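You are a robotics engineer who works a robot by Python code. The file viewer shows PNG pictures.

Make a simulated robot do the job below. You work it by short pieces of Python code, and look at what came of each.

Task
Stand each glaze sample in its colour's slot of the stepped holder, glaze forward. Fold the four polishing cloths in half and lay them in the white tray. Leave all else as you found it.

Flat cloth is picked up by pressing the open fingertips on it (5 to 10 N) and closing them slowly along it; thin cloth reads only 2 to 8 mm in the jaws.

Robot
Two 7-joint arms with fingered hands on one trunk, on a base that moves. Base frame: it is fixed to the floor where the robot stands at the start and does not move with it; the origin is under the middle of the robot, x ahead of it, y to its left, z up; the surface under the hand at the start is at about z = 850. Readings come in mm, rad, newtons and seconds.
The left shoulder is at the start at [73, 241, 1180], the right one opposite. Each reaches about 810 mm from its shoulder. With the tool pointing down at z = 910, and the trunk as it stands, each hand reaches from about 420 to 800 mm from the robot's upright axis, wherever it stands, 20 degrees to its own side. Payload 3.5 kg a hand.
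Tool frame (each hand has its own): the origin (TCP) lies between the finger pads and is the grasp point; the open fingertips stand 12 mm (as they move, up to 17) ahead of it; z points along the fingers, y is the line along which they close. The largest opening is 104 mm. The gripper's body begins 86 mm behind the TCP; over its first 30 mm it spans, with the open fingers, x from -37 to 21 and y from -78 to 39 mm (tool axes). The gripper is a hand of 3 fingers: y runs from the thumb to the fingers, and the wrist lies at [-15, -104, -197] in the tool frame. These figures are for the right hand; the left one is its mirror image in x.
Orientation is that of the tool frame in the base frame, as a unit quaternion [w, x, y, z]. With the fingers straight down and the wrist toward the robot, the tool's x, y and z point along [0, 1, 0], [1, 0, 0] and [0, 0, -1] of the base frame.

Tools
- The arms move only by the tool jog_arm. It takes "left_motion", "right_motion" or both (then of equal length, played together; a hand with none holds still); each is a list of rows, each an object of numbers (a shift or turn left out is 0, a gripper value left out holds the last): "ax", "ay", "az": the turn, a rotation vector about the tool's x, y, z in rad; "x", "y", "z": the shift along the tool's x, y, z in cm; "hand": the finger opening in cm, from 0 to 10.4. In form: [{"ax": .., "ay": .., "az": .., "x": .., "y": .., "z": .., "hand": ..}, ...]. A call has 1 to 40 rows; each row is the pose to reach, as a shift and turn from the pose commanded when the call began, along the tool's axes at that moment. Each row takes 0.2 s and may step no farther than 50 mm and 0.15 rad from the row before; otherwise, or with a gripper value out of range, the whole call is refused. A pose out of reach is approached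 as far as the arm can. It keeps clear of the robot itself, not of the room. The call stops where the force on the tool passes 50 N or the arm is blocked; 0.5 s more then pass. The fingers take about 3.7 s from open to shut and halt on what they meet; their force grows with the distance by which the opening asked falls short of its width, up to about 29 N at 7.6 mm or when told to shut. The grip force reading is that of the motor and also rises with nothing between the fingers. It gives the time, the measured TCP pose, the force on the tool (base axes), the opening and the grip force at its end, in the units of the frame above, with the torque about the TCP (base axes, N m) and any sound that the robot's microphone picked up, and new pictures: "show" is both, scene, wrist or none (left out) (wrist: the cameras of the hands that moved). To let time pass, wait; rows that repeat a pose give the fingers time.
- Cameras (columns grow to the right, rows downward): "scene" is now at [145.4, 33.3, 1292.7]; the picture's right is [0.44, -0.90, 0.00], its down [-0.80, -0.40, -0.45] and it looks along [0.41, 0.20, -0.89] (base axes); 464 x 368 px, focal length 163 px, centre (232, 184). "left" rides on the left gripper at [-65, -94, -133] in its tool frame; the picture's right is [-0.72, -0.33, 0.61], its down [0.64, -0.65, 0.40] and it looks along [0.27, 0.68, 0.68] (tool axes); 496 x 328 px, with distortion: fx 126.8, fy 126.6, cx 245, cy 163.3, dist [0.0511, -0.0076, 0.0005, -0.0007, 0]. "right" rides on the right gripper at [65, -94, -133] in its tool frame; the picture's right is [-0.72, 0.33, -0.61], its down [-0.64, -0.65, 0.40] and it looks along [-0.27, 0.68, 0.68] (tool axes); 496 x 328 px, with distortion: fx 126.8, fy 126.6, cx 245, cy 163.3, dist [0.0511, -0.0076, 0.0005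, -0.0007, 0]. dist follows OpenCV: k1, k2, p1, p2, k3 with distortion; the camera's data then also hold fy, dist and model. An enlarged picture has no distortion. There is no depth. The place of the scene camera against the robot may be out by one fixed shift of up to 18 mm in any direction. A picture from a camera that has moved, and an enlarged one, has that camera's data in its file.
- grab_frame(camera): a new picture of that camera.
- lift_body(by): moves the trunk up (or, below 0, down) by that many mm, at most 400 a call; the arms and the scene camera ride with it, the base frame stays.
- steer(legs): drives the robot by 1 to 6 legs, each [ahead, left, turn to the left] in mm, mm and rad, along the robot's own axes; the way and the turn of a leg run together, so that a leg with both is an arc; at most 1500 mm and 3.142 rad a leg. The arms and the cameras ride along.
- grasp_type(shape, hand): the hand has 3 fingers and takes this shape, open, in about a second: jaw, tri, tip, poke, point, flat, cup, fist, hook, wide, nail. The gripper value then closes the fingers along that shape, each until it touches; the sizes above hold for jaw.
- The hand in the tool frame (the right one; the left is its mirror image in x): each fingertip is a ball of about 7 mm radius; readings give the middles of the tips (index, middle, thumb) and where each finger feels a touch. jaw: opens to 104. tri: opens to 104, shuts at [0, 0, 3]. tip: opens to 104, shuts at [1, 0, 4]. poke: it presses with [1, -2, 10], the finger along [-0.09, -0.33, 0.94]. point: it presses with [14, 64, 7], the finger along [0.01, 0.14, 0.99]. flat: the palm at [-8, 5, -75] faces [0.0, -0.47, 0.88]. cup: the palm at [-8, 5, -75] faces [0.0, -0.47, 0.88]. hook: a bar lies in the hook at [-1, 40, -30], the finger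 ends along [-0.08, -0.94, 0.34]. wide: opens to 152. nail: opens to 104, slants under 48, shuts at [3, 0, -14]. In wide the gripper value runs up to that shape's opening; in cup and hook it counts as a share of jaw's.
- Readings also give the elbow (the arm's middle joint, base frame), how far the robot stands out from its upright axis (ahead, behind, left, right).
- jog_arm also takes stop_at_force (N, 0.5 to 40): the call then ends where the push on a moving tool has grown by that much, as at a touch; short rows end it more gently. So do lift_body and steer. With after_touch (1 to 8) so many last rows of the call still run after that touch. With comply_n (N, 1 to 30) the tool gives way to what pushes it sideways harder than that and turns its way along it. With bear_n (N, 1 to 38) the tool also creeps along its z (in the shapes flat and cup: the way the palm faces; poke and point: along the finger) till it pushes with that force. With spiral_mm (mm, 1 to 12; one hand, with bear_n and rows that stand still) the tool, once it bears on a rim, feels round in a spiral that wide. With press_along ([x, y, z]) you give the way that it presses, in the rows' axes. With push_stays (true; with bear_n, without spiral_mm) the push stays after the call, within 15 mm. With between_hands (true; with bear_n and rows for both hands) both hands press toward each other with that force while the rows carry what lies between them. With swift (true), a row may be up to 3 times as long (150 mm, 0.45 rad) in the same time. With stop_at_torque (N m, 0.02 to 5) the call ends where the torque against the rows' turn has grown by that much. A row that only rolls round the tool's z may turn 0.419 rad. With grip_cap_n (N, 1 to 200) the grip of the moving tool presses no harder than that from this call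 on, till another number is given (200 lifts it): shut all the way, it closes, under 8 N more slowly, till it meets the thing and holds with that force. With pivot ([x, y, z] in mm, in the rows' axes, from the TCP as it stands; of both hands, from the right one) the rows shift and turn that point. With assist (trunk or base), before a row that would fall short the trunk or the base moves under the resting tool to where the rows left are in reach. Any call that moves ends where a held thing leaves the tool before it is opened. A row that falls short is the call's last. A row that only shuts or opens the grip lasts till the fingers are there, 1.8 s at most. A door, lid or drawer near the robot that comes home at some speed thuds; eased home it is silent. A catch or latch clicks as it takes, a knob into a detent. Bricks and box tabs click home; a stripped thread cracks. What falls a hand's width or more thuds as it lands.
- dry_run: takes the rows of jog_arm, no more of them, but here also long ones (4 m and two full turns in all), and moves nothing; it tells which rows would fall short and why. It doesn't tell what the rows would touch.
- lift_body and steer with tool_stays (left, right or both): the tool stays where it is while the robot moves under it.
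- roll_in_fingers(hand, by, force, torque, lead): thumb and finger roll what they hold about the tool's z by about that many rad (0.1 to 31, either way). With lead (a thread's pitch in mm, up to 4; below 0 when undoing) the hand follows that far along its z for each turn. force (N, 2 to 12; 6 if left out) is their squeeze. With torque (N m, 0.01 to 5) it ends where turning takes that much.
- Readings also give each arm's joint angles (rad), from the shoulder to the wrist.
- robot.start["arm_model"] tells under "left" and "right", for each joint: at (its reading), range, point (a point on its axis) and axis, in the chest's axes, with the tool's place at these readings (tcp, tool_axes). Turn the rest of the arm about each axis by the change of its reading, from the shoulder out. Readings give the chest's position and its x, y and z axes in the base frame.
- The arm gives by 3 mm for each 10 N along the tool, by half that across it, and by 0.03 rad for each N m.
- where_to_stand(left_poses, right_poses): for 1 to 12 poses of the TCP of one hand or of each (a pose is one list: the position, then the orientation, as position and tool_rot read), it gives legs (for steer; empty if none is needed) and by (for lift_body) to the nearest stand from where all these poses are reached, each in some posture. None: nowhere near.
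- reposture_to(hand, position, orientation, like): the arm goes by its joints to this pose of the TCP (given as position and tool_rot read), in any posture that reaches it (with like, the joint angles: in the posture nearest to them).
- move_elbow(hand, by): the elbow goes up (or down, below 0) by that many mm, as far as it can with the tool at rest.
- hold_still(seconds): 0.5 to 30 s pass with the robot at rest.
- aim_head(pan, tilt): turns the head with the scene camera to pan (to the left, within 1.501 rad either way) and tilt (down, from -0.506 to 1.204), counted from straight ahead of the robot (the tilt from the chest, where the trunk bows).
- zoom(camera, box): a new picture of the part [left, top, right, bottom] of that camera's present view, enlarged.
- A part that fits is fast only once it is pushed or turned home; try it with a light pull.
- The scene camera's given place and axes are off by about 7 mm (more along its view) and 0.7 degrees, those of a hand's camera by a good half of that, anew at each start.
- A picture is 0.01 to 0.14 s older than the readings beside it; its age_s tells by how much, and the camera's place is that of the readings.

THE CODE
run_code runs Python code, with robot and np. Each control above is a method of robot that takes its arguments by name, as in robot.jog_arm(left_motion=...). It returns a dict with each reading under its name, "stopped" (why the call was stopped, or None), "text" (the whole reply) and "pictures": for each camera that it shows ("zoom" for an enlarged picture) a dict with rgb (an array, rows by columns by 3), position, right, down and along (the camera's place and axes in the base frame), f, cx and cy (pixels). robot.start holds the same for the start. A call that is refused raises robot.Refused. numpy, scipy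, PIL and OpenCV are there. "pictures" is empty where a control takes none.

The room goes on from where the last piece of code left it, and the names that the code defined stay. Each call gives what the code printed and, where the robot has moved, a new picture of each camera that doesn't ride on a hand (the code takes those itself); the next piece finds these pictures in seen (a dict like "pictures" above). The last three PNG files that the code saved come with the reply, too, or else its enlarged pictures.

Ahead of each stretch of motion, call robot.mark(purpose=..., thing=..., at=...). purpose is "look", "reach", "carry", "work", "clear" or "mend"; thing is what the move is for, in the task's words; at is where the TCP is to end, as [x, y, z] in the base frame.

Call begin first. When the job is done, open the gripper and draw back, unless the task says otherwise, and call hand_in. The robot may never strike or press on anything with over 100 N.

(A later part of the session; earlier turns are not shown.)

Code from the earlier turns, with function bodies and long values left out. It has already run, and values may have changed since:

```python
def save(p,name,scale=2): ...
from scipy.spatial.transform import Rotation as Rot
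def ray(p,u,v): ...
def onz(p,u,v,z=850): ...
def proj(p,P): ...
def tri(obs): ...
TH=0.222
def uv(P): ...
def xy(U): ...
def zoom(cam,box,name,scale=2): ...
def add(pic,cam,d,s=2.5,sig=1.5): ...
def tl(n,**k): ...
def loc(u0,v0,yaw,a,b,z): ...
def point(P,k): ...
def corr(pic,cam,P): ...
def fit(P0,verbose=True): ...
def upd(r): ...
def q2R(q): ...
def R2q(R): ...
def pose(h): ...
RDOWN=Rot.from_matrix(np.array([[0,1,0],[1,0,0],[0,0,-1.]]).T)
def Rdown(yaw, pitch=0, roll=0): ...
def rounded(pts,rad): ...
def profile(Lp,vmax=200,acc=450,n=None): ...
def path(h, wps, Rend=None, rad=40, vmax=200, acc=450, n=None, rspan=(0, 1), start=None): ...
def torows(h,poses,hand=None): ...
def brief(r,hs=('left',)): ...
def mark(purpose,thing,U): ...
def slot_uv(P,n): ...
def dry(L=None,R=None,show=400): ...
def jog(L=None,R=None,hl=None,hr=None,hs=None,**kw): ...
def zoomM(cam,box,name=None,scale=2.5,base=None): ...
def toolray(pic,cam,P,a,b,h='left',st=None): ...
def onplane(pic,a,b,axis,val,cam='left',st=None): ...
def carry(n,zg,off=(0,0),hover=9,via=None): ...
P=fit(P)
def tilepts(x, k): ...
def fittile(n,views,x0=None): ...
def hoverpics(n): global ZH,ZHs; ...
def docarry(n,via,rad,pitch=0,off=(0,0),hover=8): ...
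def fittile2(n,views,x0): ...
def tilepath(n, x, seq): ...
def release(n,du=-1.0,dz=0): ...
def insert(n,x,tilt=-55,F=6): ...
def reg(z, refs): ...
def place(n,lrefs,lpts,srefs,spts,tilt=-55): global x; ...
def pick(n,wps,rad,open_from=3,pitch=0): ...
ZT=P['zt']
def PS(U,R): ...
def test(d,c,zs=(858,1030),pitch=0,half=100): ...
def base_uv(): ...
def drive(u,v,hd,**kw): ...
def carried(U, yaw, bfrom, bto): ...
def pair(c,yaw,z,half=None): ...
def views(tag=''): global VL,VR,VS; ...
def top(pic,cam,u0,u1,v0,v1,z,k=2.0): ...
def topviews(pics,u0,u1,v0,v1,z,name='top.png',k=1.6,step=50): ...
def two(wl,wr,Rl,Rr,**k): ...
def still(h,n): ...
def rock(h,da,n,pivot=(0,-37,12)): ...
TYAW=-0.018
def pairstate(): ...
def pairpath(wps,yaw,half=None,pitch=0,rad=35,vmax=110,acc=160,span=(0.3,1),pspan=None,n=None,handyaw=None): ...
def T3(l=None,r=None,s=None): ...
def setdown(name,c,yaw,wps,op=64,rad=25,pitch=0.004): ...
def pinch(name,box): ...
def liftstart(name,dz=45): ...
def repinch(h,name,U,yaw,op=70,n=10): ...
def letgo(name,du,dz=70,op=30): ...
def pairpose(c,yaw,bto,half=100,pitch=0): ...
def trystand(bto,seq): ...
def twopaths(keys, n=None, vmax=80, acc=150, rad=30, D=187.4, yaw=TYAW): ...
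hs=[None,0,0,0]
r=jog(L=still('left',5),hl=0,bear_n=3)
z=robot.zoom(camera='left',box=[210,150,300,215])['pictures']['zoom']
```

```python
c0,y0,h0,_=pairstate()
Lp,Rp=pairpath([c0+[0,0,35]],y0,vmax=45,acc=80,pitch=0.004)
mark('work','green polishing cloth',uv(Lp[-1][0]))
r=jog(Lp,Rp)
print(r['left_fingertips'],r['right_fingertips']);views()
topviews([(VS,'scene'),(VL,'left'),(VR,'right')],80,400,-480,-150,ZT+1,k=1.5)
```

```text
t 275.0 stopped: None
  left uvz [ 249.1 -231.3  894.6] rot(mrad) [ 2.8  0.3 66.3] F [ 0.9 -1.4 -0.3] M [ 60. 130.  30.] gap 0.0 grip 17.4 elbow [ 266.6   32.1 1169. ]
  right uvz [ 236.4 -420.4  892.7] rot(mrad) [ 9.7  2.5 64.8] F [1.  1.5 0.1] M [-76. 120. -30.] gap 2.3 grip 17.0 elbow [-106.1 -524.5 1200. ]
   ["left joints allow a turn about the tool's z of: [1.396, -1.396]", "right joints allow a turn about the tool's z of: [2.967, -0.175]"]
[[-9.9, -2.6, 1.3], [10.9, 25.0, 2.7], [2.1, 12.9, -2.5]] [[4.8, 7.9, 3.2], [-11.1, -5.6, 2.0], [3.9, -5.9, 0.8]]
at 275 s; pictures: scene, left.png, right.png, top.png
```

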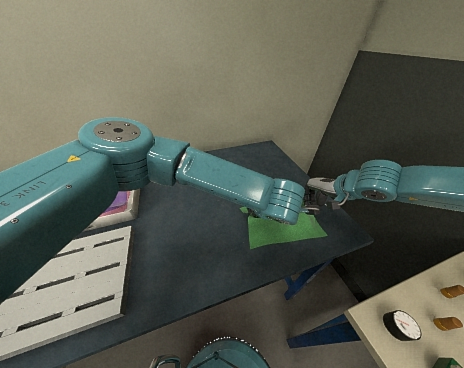

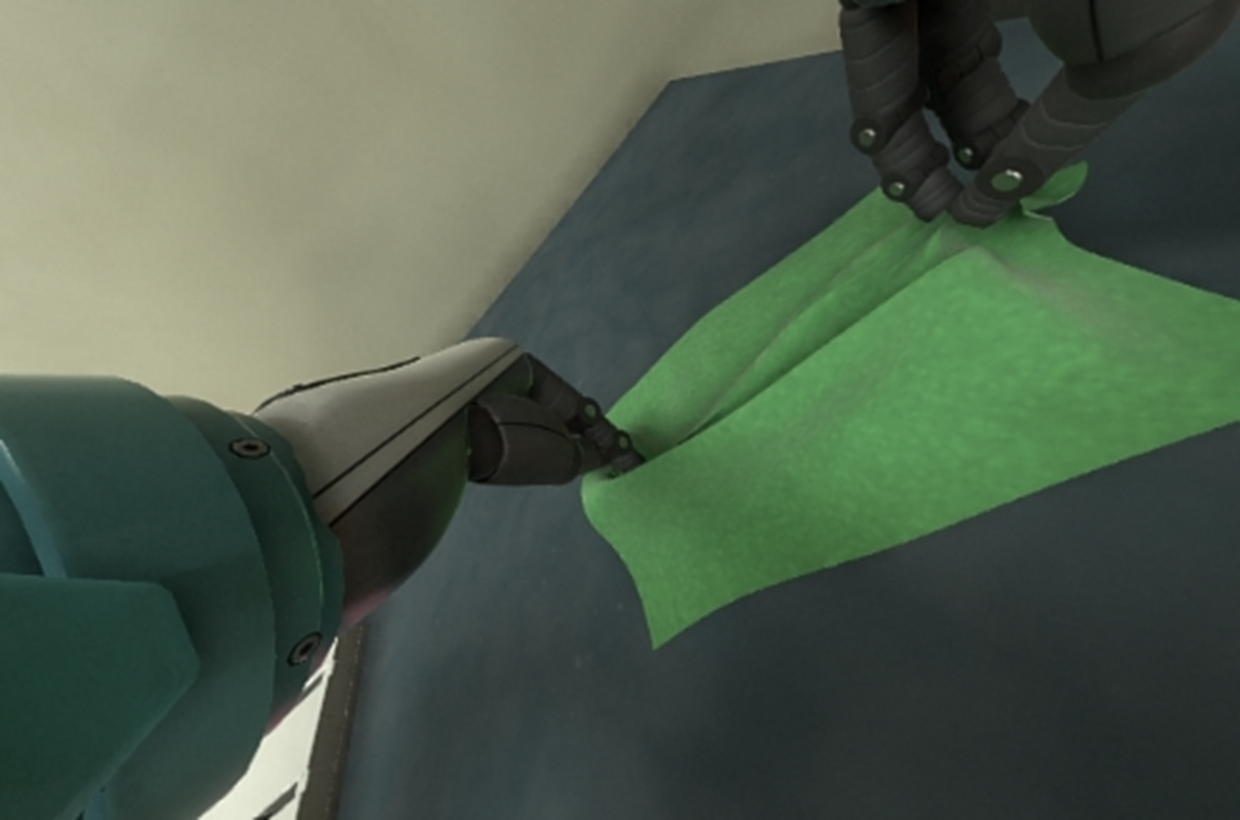

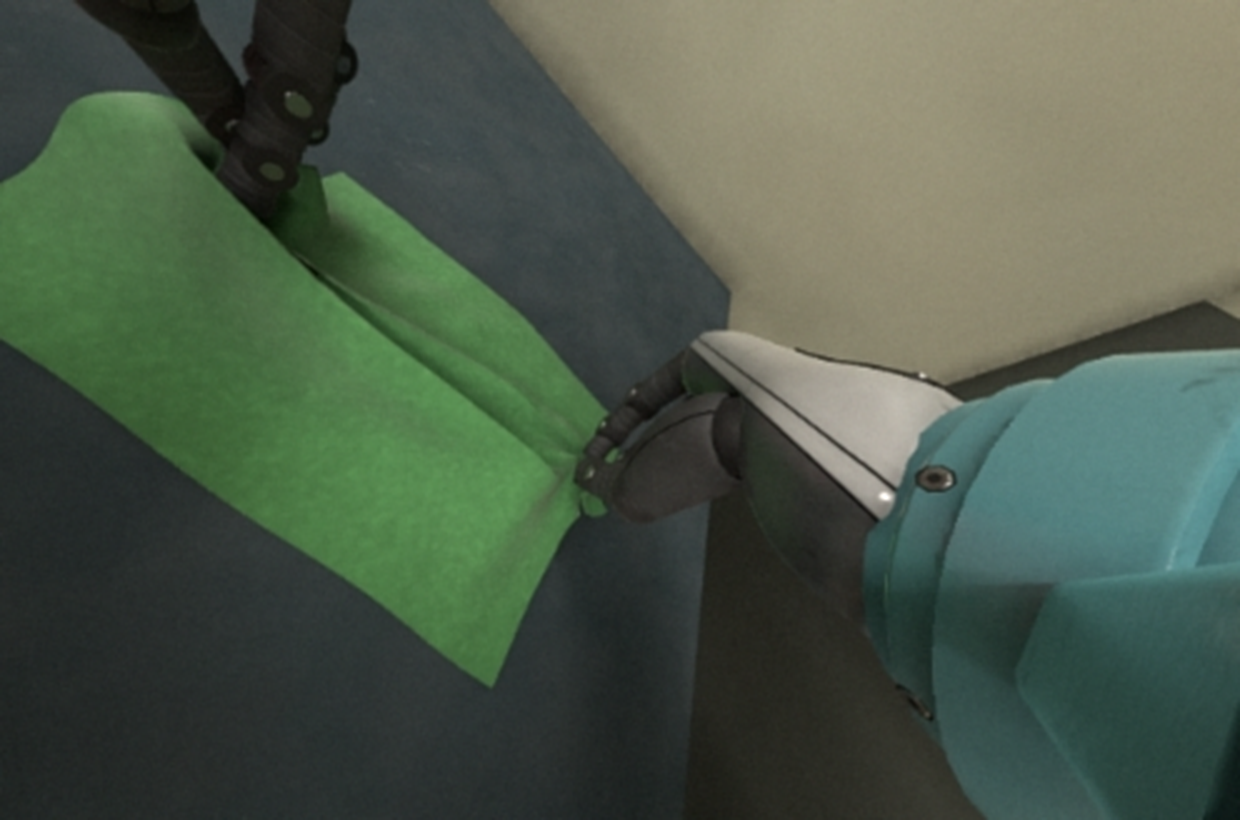

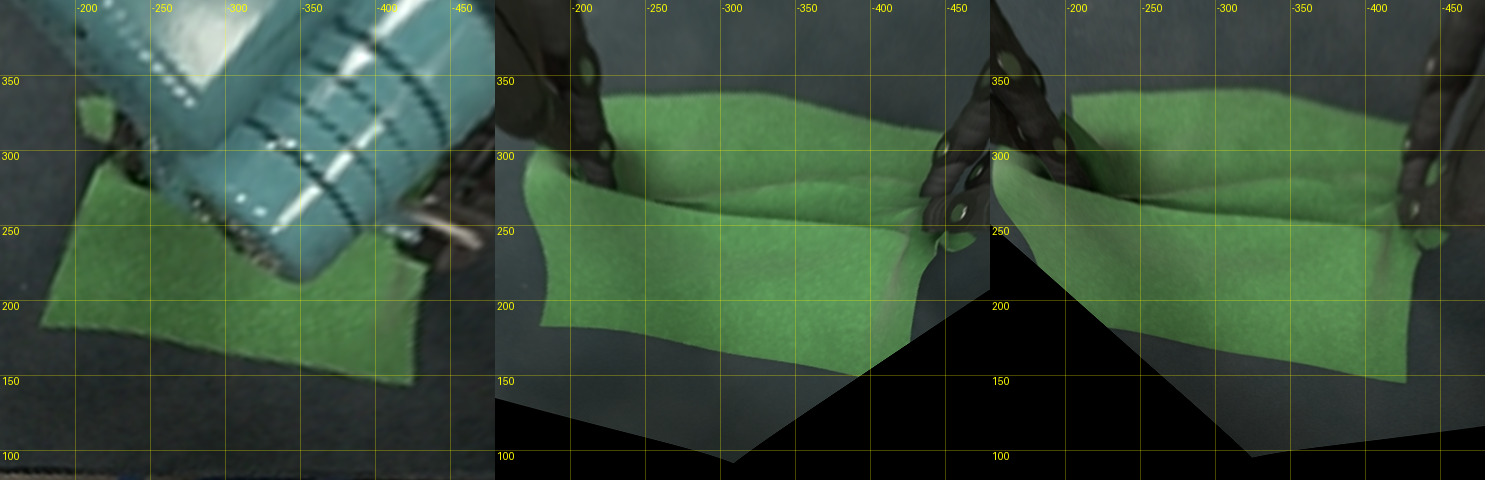

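```python
c0,y0,h0,dz0=pairstate();print(c0,y0,h0,dz0)
TS2=(-10,112,0.2)
U,y=carried([555,298,1040],TYAW,base_uv(),TS2);print(U,y)
Lp,Rp=pairpath([[c0[0]+4,c0[1]+6,1005],U],y,rad=60,vmax=130,acc=200,span=(0.25,1),pitch=0.004)
d=dry(Lp,Rp);print(len(Lp))
if 'every row is in reach' in d['text']:
    mark('carry','green polishing cloth',uv(Lp[-1][0]))
    r=jog(Lp,Rp)
    print(r['left_fingertips'],r['right_fingertips'])
    views();cl,cr,cs=corr(VL,'left',P),corr(VR,'right',P),corr(VS,'scene',P)
```

```text
[ 242.8 -325.8  893.7] -0.06674254012990569 94.73955087501736 1.8999999999999773
[np.float64(398.10713660463665), np.float64(-192.92318075707064), 1040] -0.6839999999999999
    every row is in reach
15
t 278.6 stopped: None
  left uvz [ 458.5 -119.9 1039.4] rot(mrad) [  6.1  -2.2 684.5] F [-0.6 -1.4  0.4] M [79. 33. 50.] gap 0.0 grip 16.8 elbow [ 307.1  224.9 1227. ]
  right uvz [ 338.8 -266.7 1038.7] rot(mrad) [  1.6  -1.3 684.5] F [1.4 1.5 0.5] M [-78. 110. -50.] gap 2.3 grip 17.1 elbow [  36.6 -387.6 1286. ]
   ["left joints allow a turn about the tool's z of: [1.396, -1.92]", "right joints allow a turn about the tool's z of: [1.222, -1.047]"]
[[-9.9, -2.6, 1.3], [10.9, 25.0, 2.7], [2.1, 12.9, -2.5]] [[4.8, 7.9, 3.2], [-12.0, -4.1, 1.8], [2.3, -4.7, 0.7]]
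at 279 s; pictures: scene, scene.png, left.png, right.png
```

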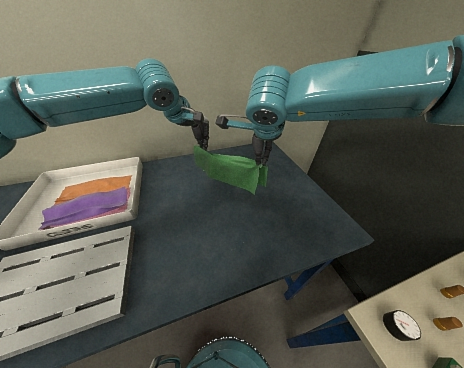

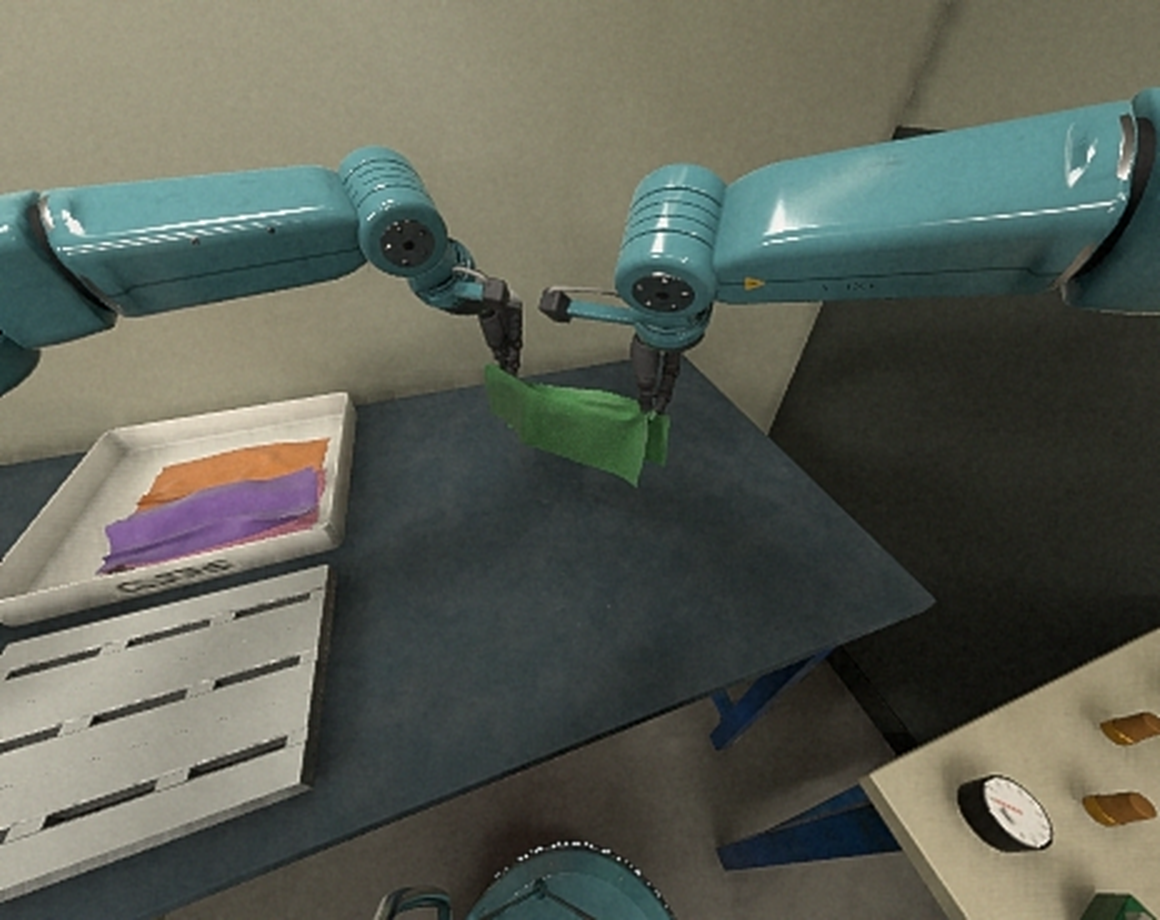

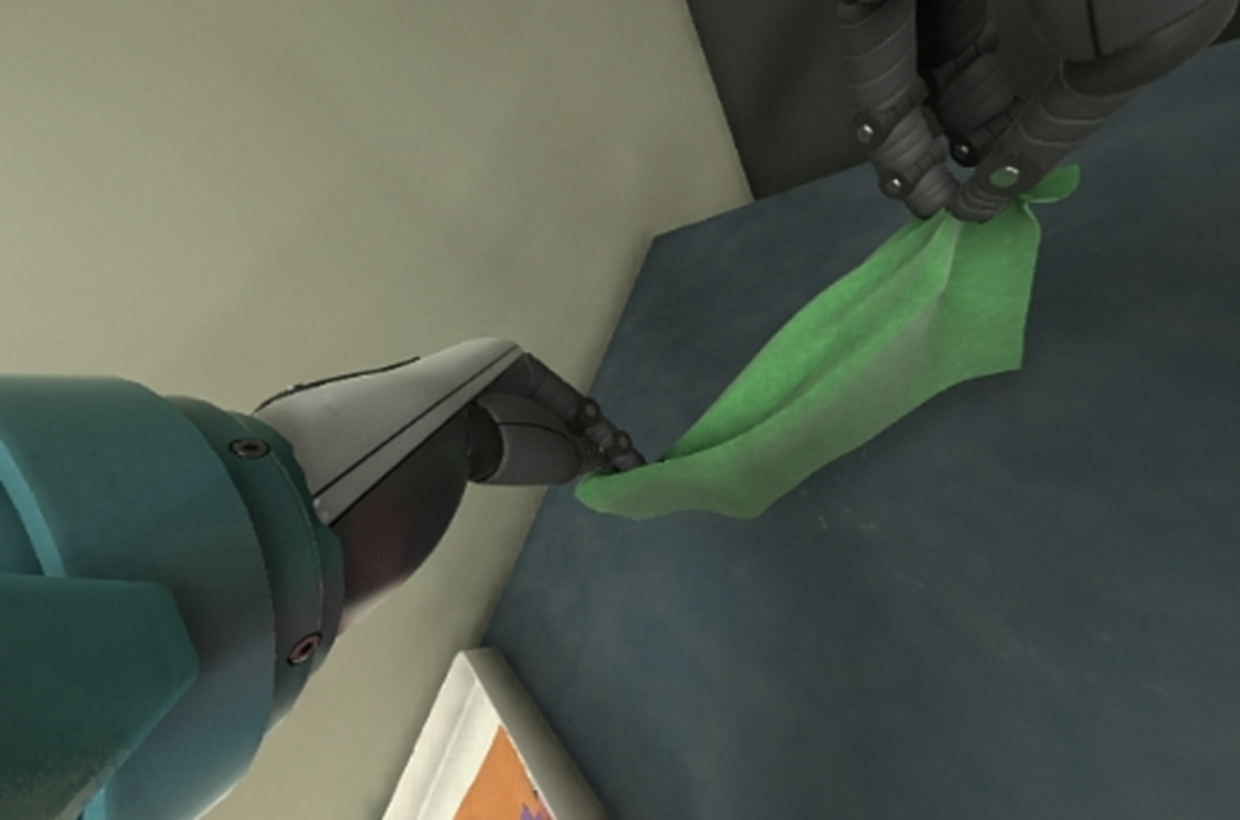

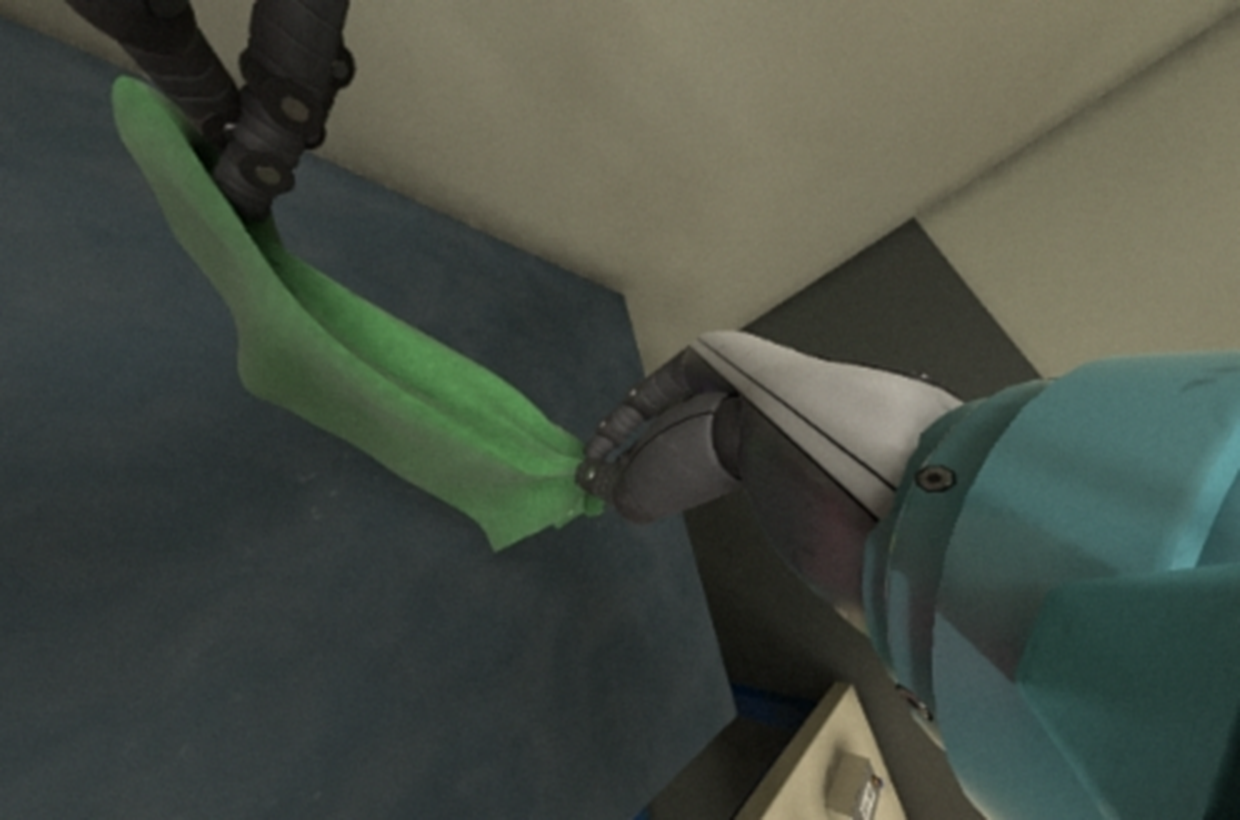

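```python
z=zoomM('scene',[183,130,279,204],'z1.png',3,base=VS)
z=zoomM('left',[215,55,445,215],'z2.png',2.6,base=VL)
z=zoomM('right',[20,15,270,230],'z3.png',2.6,base=VR)
print('near right corner',T3((1021,368),(494,551),(637,486)))
print('far right corner',T3(None,(556,528),(664,464)))
print('left bulge',T3((752,518),(243,385),(522,443)))
print(pairstate())
```

```text
near right corner (array([ 315.9, -246.4,  925.3]), [1.4, 1.5, 1.7])
far right corner (array([ 323.3, -285.7,  945.3]), [0.8, 0.8])
left bulge (array([ 416.6, -120.9,  951.2]), [2.9, 1.4, 3.3])
(array([ 398.6, -193.3, 1039.1]), np.float64(-0.6837590371196007), np.float64(94.72000844594561), np.float64(0.7000000000000455))
at 279 s; pictures: z1.png, z2.png, z3.png
```

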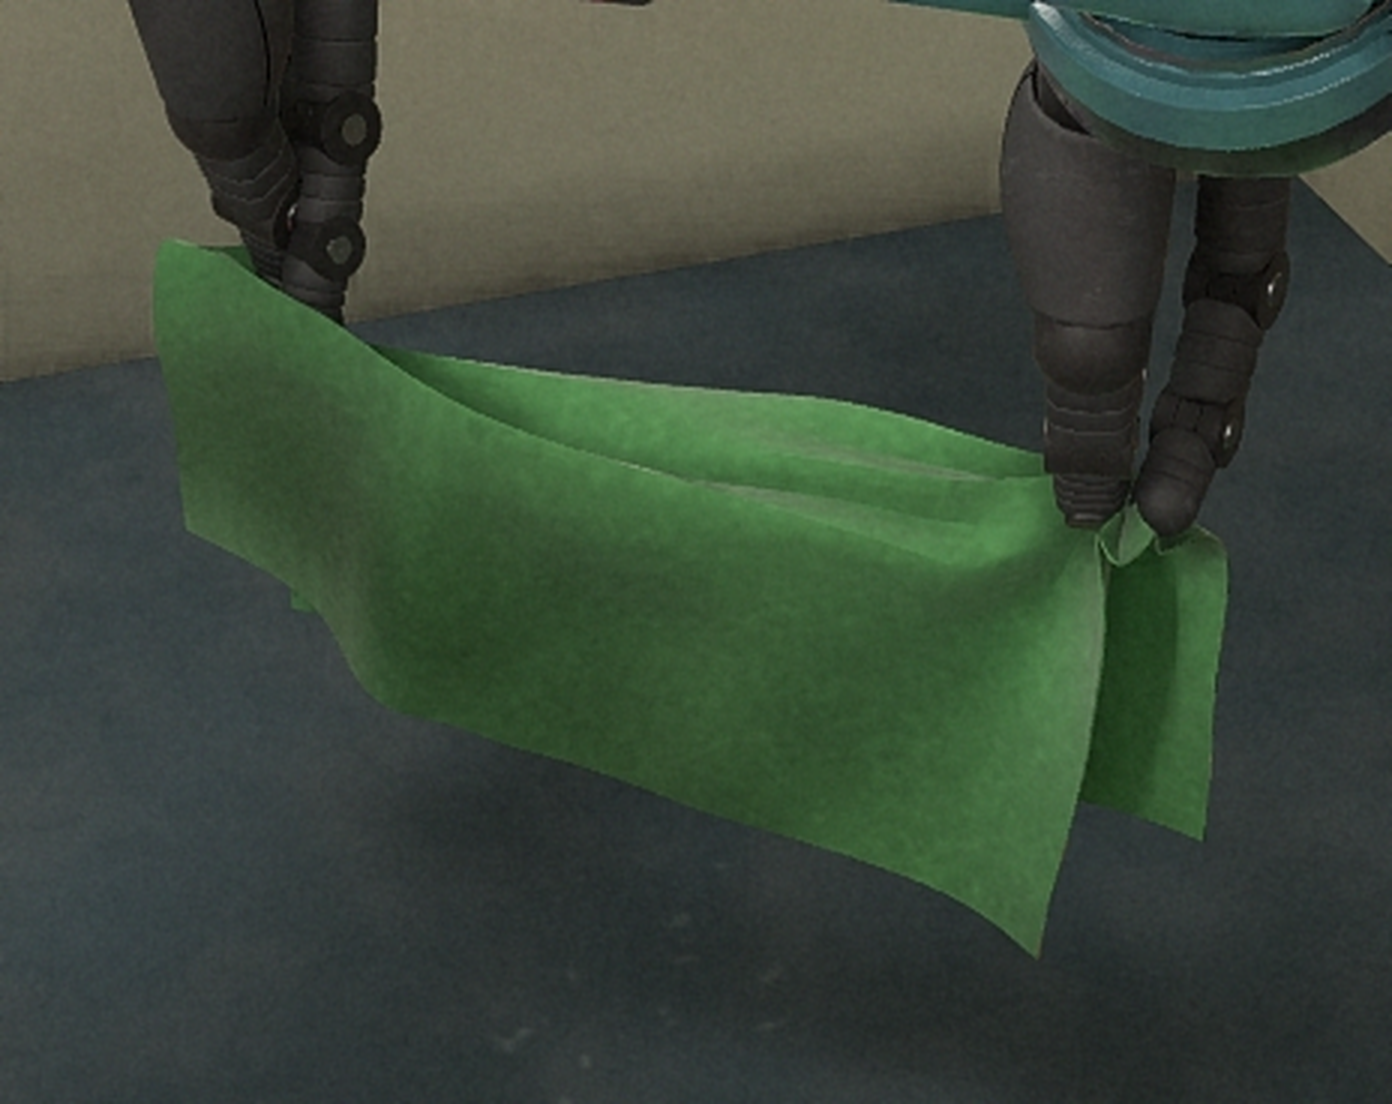

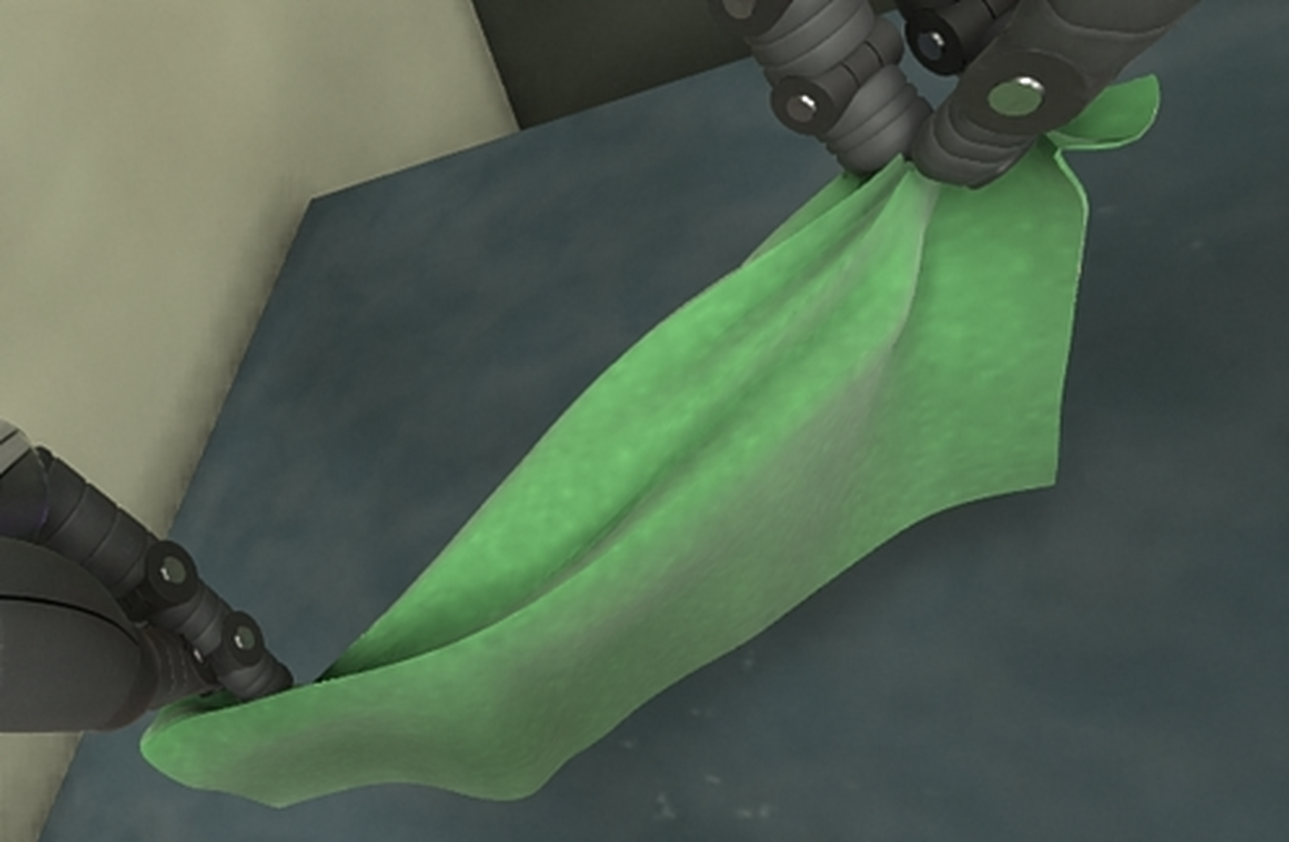

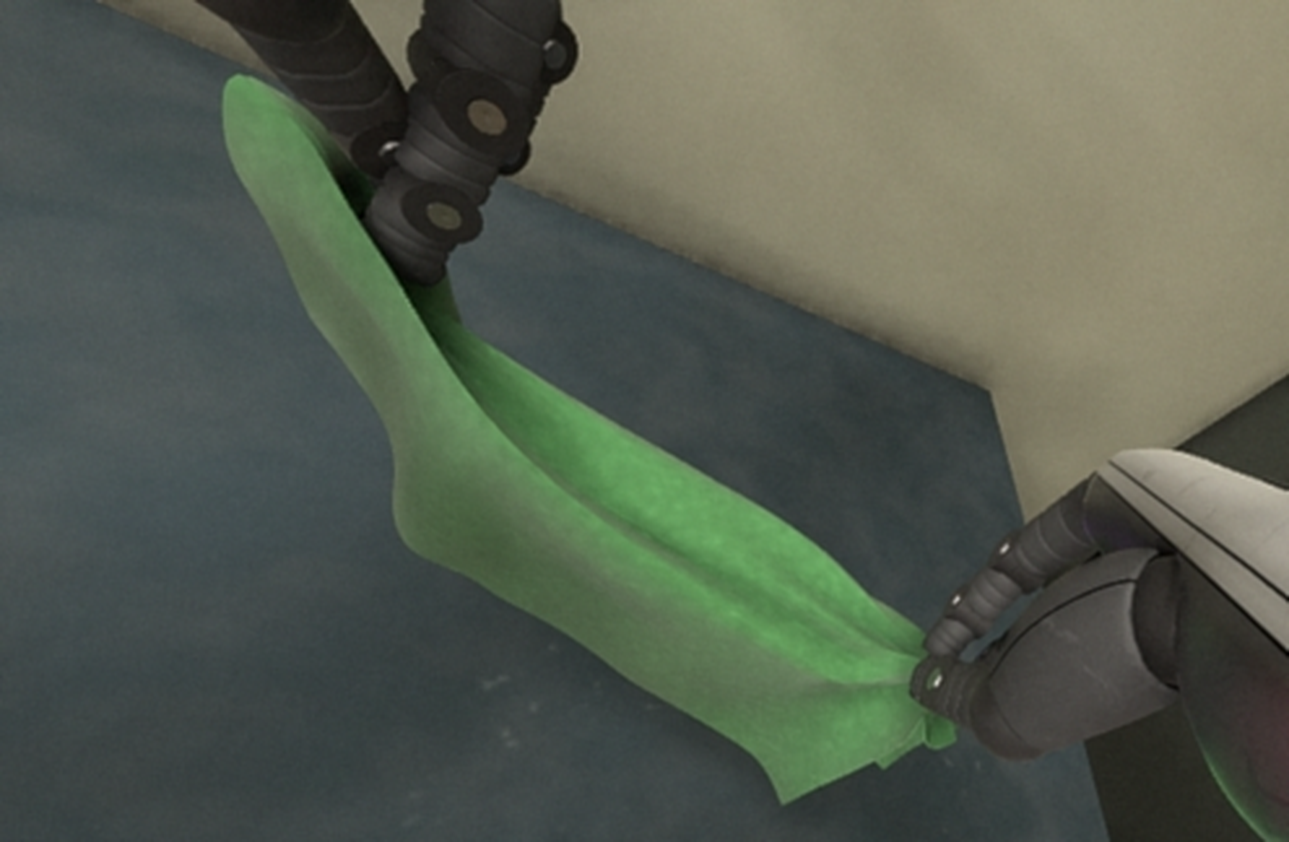

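```python
zs=zoomM('scene',[183,130,279,204],base=VS);zl=zoomM('left',[215,55,445,215],base=VL);zr=zoomM('right',[20,15,270,230],base=VR)
czs,czl,czr=corr(zs,'scene',P),corr(zl,'left',P),corr(zr,'right',P)
c0,y0,h0,_=pairstate()
def loc(X):
    q=uv(X)+[-3,0,3.8]-c0;return np.round([q[0]*np.cos(y0)+q[1]*np.sin(y0),-q[0]*np.sin(y0)+q[1]*np.cos(y0),q[2]],1)
def TZ(s=None,l=None,r=None):
    obs=[(c,q[0]/k,q[1]/k) for c,q,k in ((czs,s,3),(czl,l,2.6),(czr,r,2.6)) if q is not None]
    X,e=tri(obs);return loc(X),e
print('near right',TZ((1039,958),(1056,484),(784,803)))
print('far right',TZ((1204,839),None,(884,768)))
print('near left',TZ((187,530),(279,807),None))
print('bulge',TZ((385,703),(525,797),(405,540)))
print('crest left',TZ((168,241),(150,722),(235,77)))
# far-left corner is seen by the scene camera only: points along its ray
o,d=ray(czs,293/3,608/3)
for t in np.arange(480,640,20): print(t,loc(o+d*t))
```

```text
near right (array([ -32.3,  -96. , -112.4]), [2.9, 1.9, 2.2])
far right (array([   0.5, -124. ,  -96.1]), [2.0, 2.0])
near left (array([  9. , 140.3, -85.4]), [2.4, 2.4])
bulge (array([-34. ,  63.7, -84. ]), [2.7, 3.0, 2.0])
crest left (array([  2.4, 123.6,   6.1]), [4.9, 6.9, 2.1])
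480 [-83.   56.7 -17.6]
500 [-69.8  65.1 -30. ]
520 [-56.5  73.6 -42.3]
540 [-43.2  82.  -54.7]
560 [-30.   90.4 -67.1]
580 [-16.7  98.9 -79.5]
600 [ -3.5 107.3 -91.8]
620 [   9.8  115.7 -104.2]
at 279 s; pictures: 541_zoom.png, 542_zoom.png, 543_zoom.png
```

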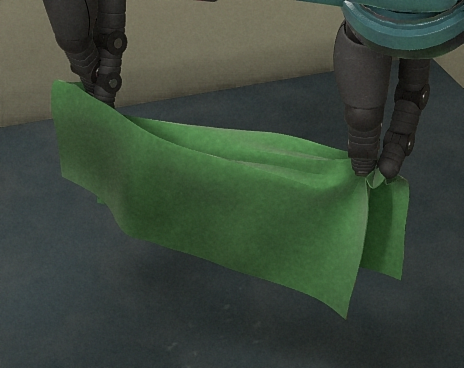

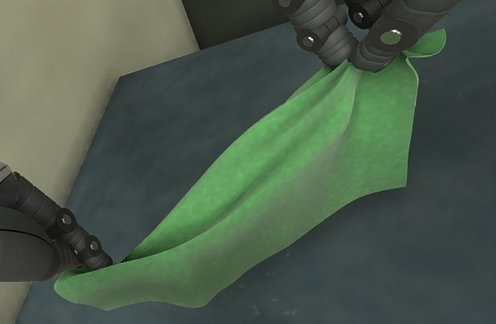

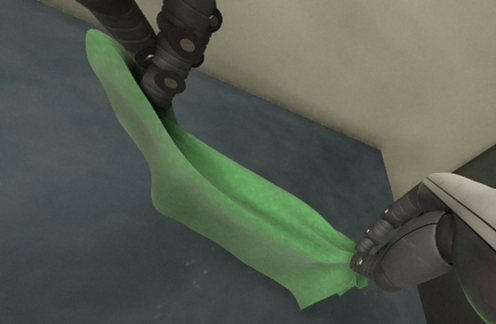

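```python
GL=np.array([5,18,5.]);GR=np.array([0,0,5.])
def grip(h):
    p,R=pose(h);return uv(p+R.apply(GL if h=='left' else GR))
gl,gr=grip('left'),grip('right');DG=np.linalg.norm(gl-gr);print(gl,gr,DG)
def gposes(c,yaw,dz,pl,pr,hy,bto=None):
    if bto is not None: c,y2=carried(c,yaw,base_uv(),bto);hy=hy+y2-yaw;yaw=y2
    a,b=pair(c,yaw,c[2],np.sqrt(DG*DG-dz*dz)/2);a[2]+=dz/2;b[2]-=dz/2
    Rl,Rr=Rdown(hy,pl),Rdown(hy,pr)
    return (xy(a)-Rl.apply(GL),Rl),(xy(b)-Rr.apply(GR),Rr)
TS3=(-8,75,0.27)
seq=[([672,296,975],TYAW,-12,-0.45,-0.15,0.22),([610,296,950],TYAW,-10,-0.45,-0.15,0.22),([552,296,888],TYAW,0,-0.4,-0.1,0.2)]
ps=[gposes(*s,bto=TS3) for s in seq]
d=dry([p[0] for p in ps],[p[1] for p in ps],show=800)
if 'every row is in reach' in d['text']:
    mark('carry','green polishing cloth',[540,392,1040])
    r=drive(*TS3)
    print(pairstate())
    views()
```

```text
[ 475.5 -127.4 1034.3] [ 338.8 -266.7 1033.7] 195.2455834589715
    every row is in reach
t 281.8 stopped: None
  left uvz [ 534.   397.4 1039.5] rot(mrad) [  4.7  -3.7 -56.2] F [ 0.5 -1.   0.1] M [-16.  65.  20.] gap 0.0 grip 17.6 elbow [ 189.9  550.7 1227. ]
  right uvz [ 545.1  208.5 1038.8] rot(mrad) [  0.3  -2.8 -56.2] F [-0.1  1.5  0.9] M [-101.   53.  -40.] gap 1.5 grip 17.3 elbow [ 404.4  -84.1 1286. ]
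base [-12.5  76. ] 0.278
(array([ 539.5,  302.9, 1039.2]), np.float64(0.058622872481847256), np.float64(94.60047568590764), np.float64(0.7000000000000455))
at 283 s; pictures: scene, scene.png, left.png, right.png
```

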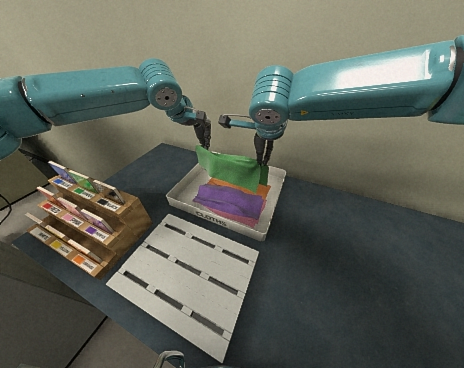

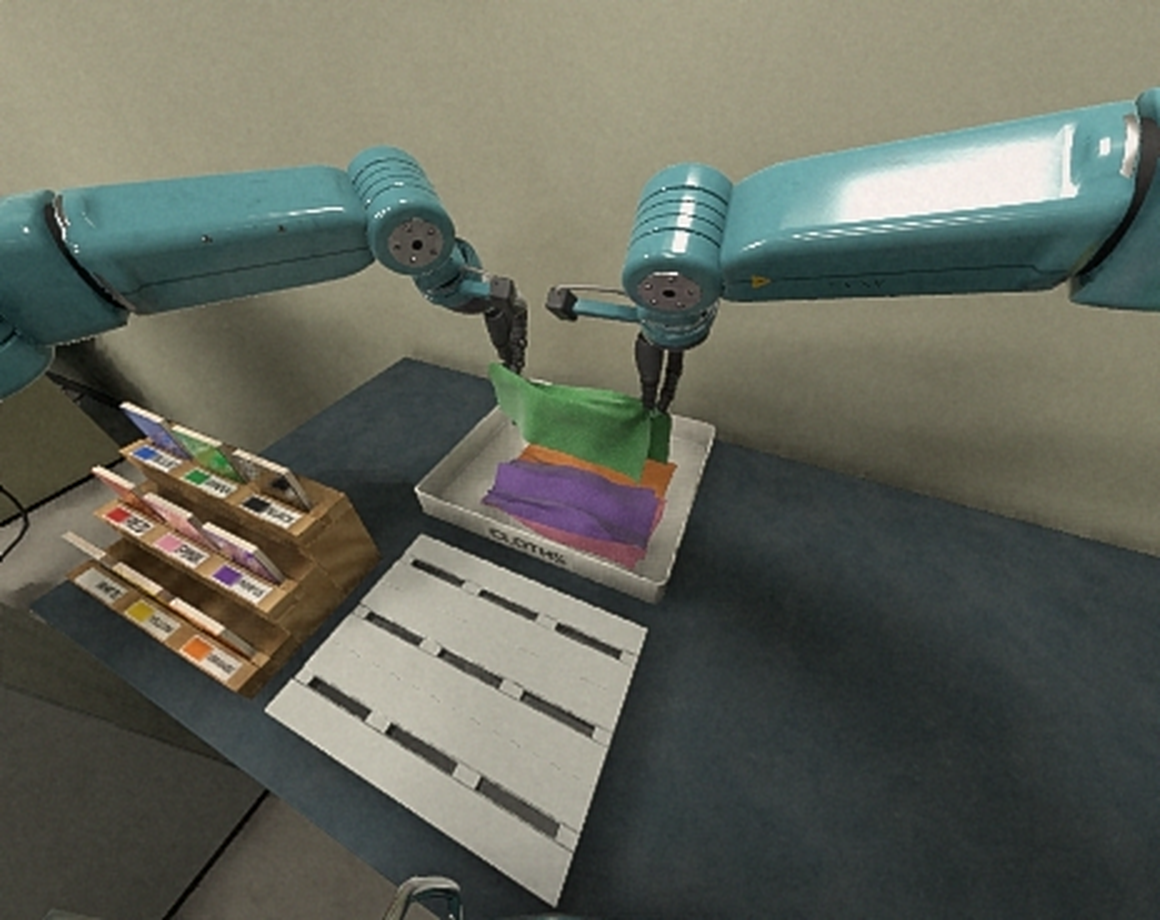

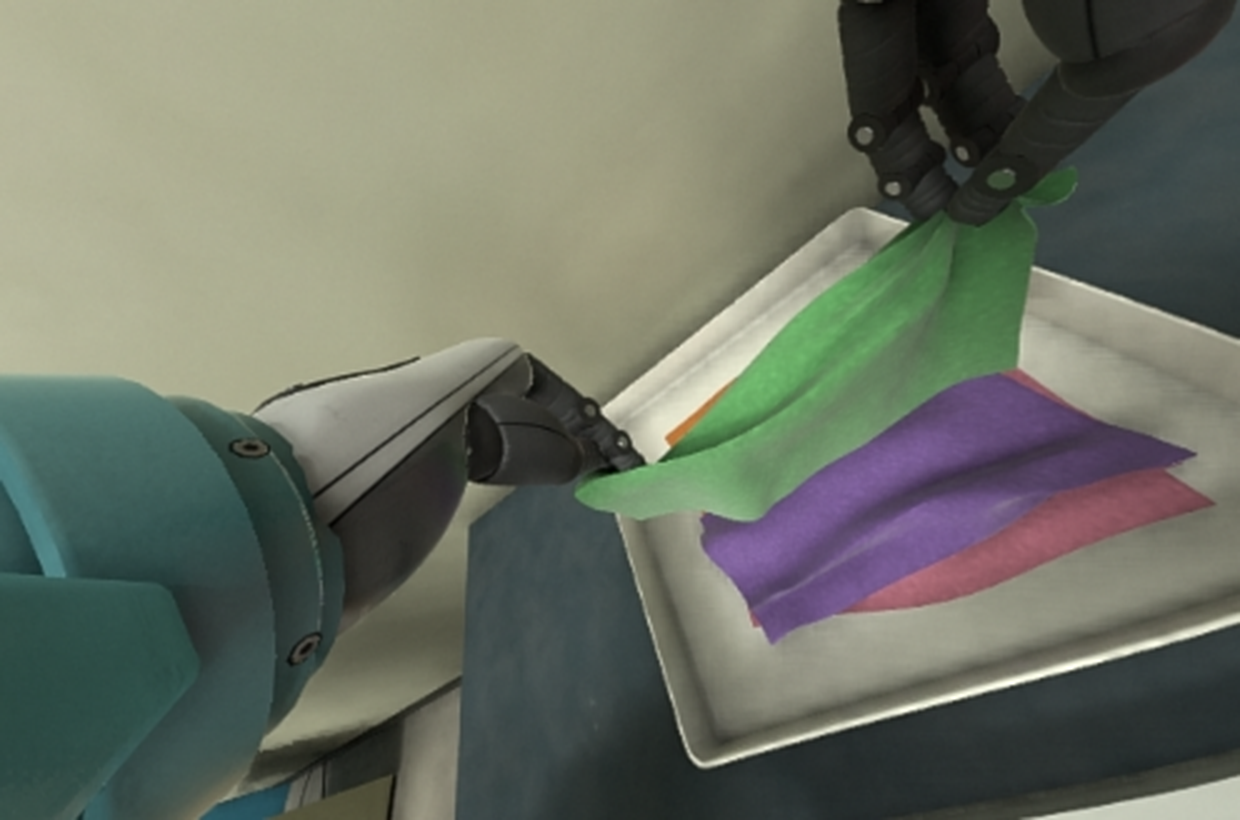

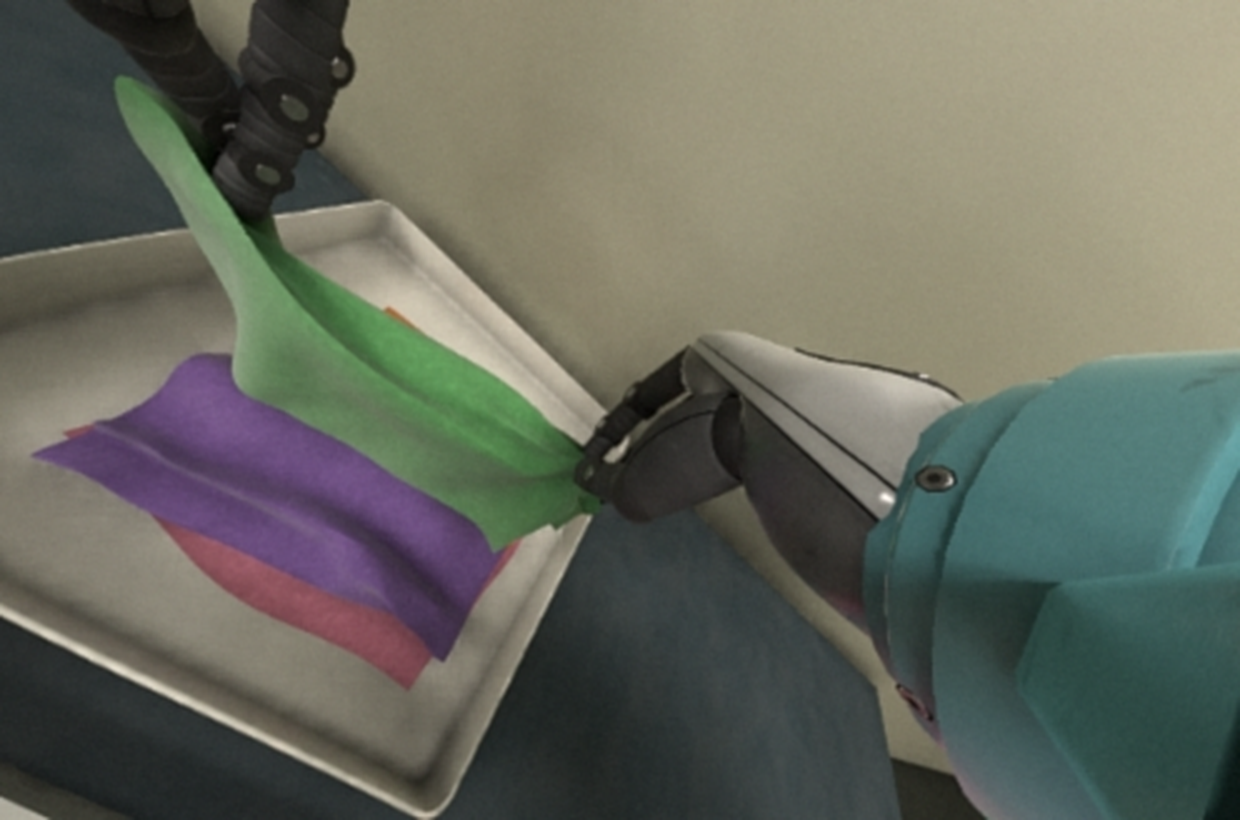

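```python
def gstate():
    gl,gr=grip('left'),grip('right');d=gl-gr
    return (gl+gr)/2,np.arctan2(-d[0],d[1]),d[2]
def gpath(keys,vmax=80,acc=150,rad=30,n=None):
    # keys: (u,v,z, yaw, dz, pitchL, pitchR, handyaw)
    c0,y0,dz0=gstate();e=[(Rot.from_rotvec([0,0,-TH])*pose(h)[1]*RDOWN.inv()).as_euler('ZYX') for h in ('left','right')]
    hy0=(e[0][0]+e[1][0])/2;pit=lambda h:(Rdown(hy0).inv()*pose(h)[1]).as_rotvec()[0]
    K=np.array([[*c0,y0,dz0,pit('left'),pit('right'),hy0]]+keys,float);print(np.round(K[0],3).tolist())
    C=rounded([k[:3] for k in K],rad);d=np.r_[0,np.cumsum(np.linalg.norm(np.diff(C,axis=0),axis=1))]
    kd=np.r_[0,np.cumsum(np.linalg.norm(np.diff(K[:,:3],axis=0),axis=1))];kd/=kd[-1]
    L=[];R=[]
    for fi in profile(d[-1],vmax,acc,n):
        c=np.array([np.interp(fi*d[-1],d,C[:,i]) for i in range(3)])
        a,b=gposes(c,*[np.interp(fi,kd,K[:,i]) for i in range(3,8)]);L.append(a);R.append(b)
    return L,R
Lp,Rp=gpath([[640,300,1010,-0.02,-6,-0.3,-0.1,0.16],[674,298,976,TYAW,-12,-0.45,-0.15,0.22]],vmax=100,acc=160)
d=dry(Lp,Rp);print(len(Lp),uv(Lp[0][0]),uv(Lp[-1][0]),uv(Rp[0][0]),uv(Rp[-1][0]))
if 'every row is in reach' in d['text']:
    mark('carry','green polishing cloth',uv(Lp[-1][0]))
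    r=jog(Lp,Rp)
    print(r['left_fingertips'],r['right_fingertips'])
    views();z=zoomM('scene',[190,135,286,209],'z1.png',3,base=VS);save(VL,'left.png',2.5);save(VR,'right.png',2.5)
```

```text
[548.375, 305.922, 1034.098, -0.034, 0.596, 0.005, 0.0, 0.056]
    every row is in reach
11 [ 536.6  397.3 1038.5] [658.9 386.5 966.7] [ 547.8  208.2 1038.2] [671.5 200.4 986.9]
t 286.2 stopped: None
  left uvz [658.4 386.5 966.4] rot(mrad) [-449.8   49.1 -214.6] F [ 1.7 -0.5  0.8] M [-15. 250.  50.] gap 0.0 grip 16.9 elbow [ 239.2  496.5 1149. ]
  right uvz [671.7 201.  986.9] rot(mrad) [-145.9   16.5 -216.3] F [0.1 0.3 0.2] M [-17.  14.  10.] gap 1.5 grip 16.5 elbow [ 418.9  -83.3 1229. ]
   ["left joints allow a turn about the tool's z of: [0.524, -0.698]", "right joints allow a turn about the tool's z of: [0.873, -0.698]"]
[[-10.3, -3.2, 1.7], [10.9, 25.0, 2.7], [2.0, 14.3, -1.6]] [[6.1, 8.7, 2.9], [-11.4, -6.2, 1.3], [4.3, -4.9, 1.4]]
at 286 s; pictures: scene, z1.png, left.png, right.png
```

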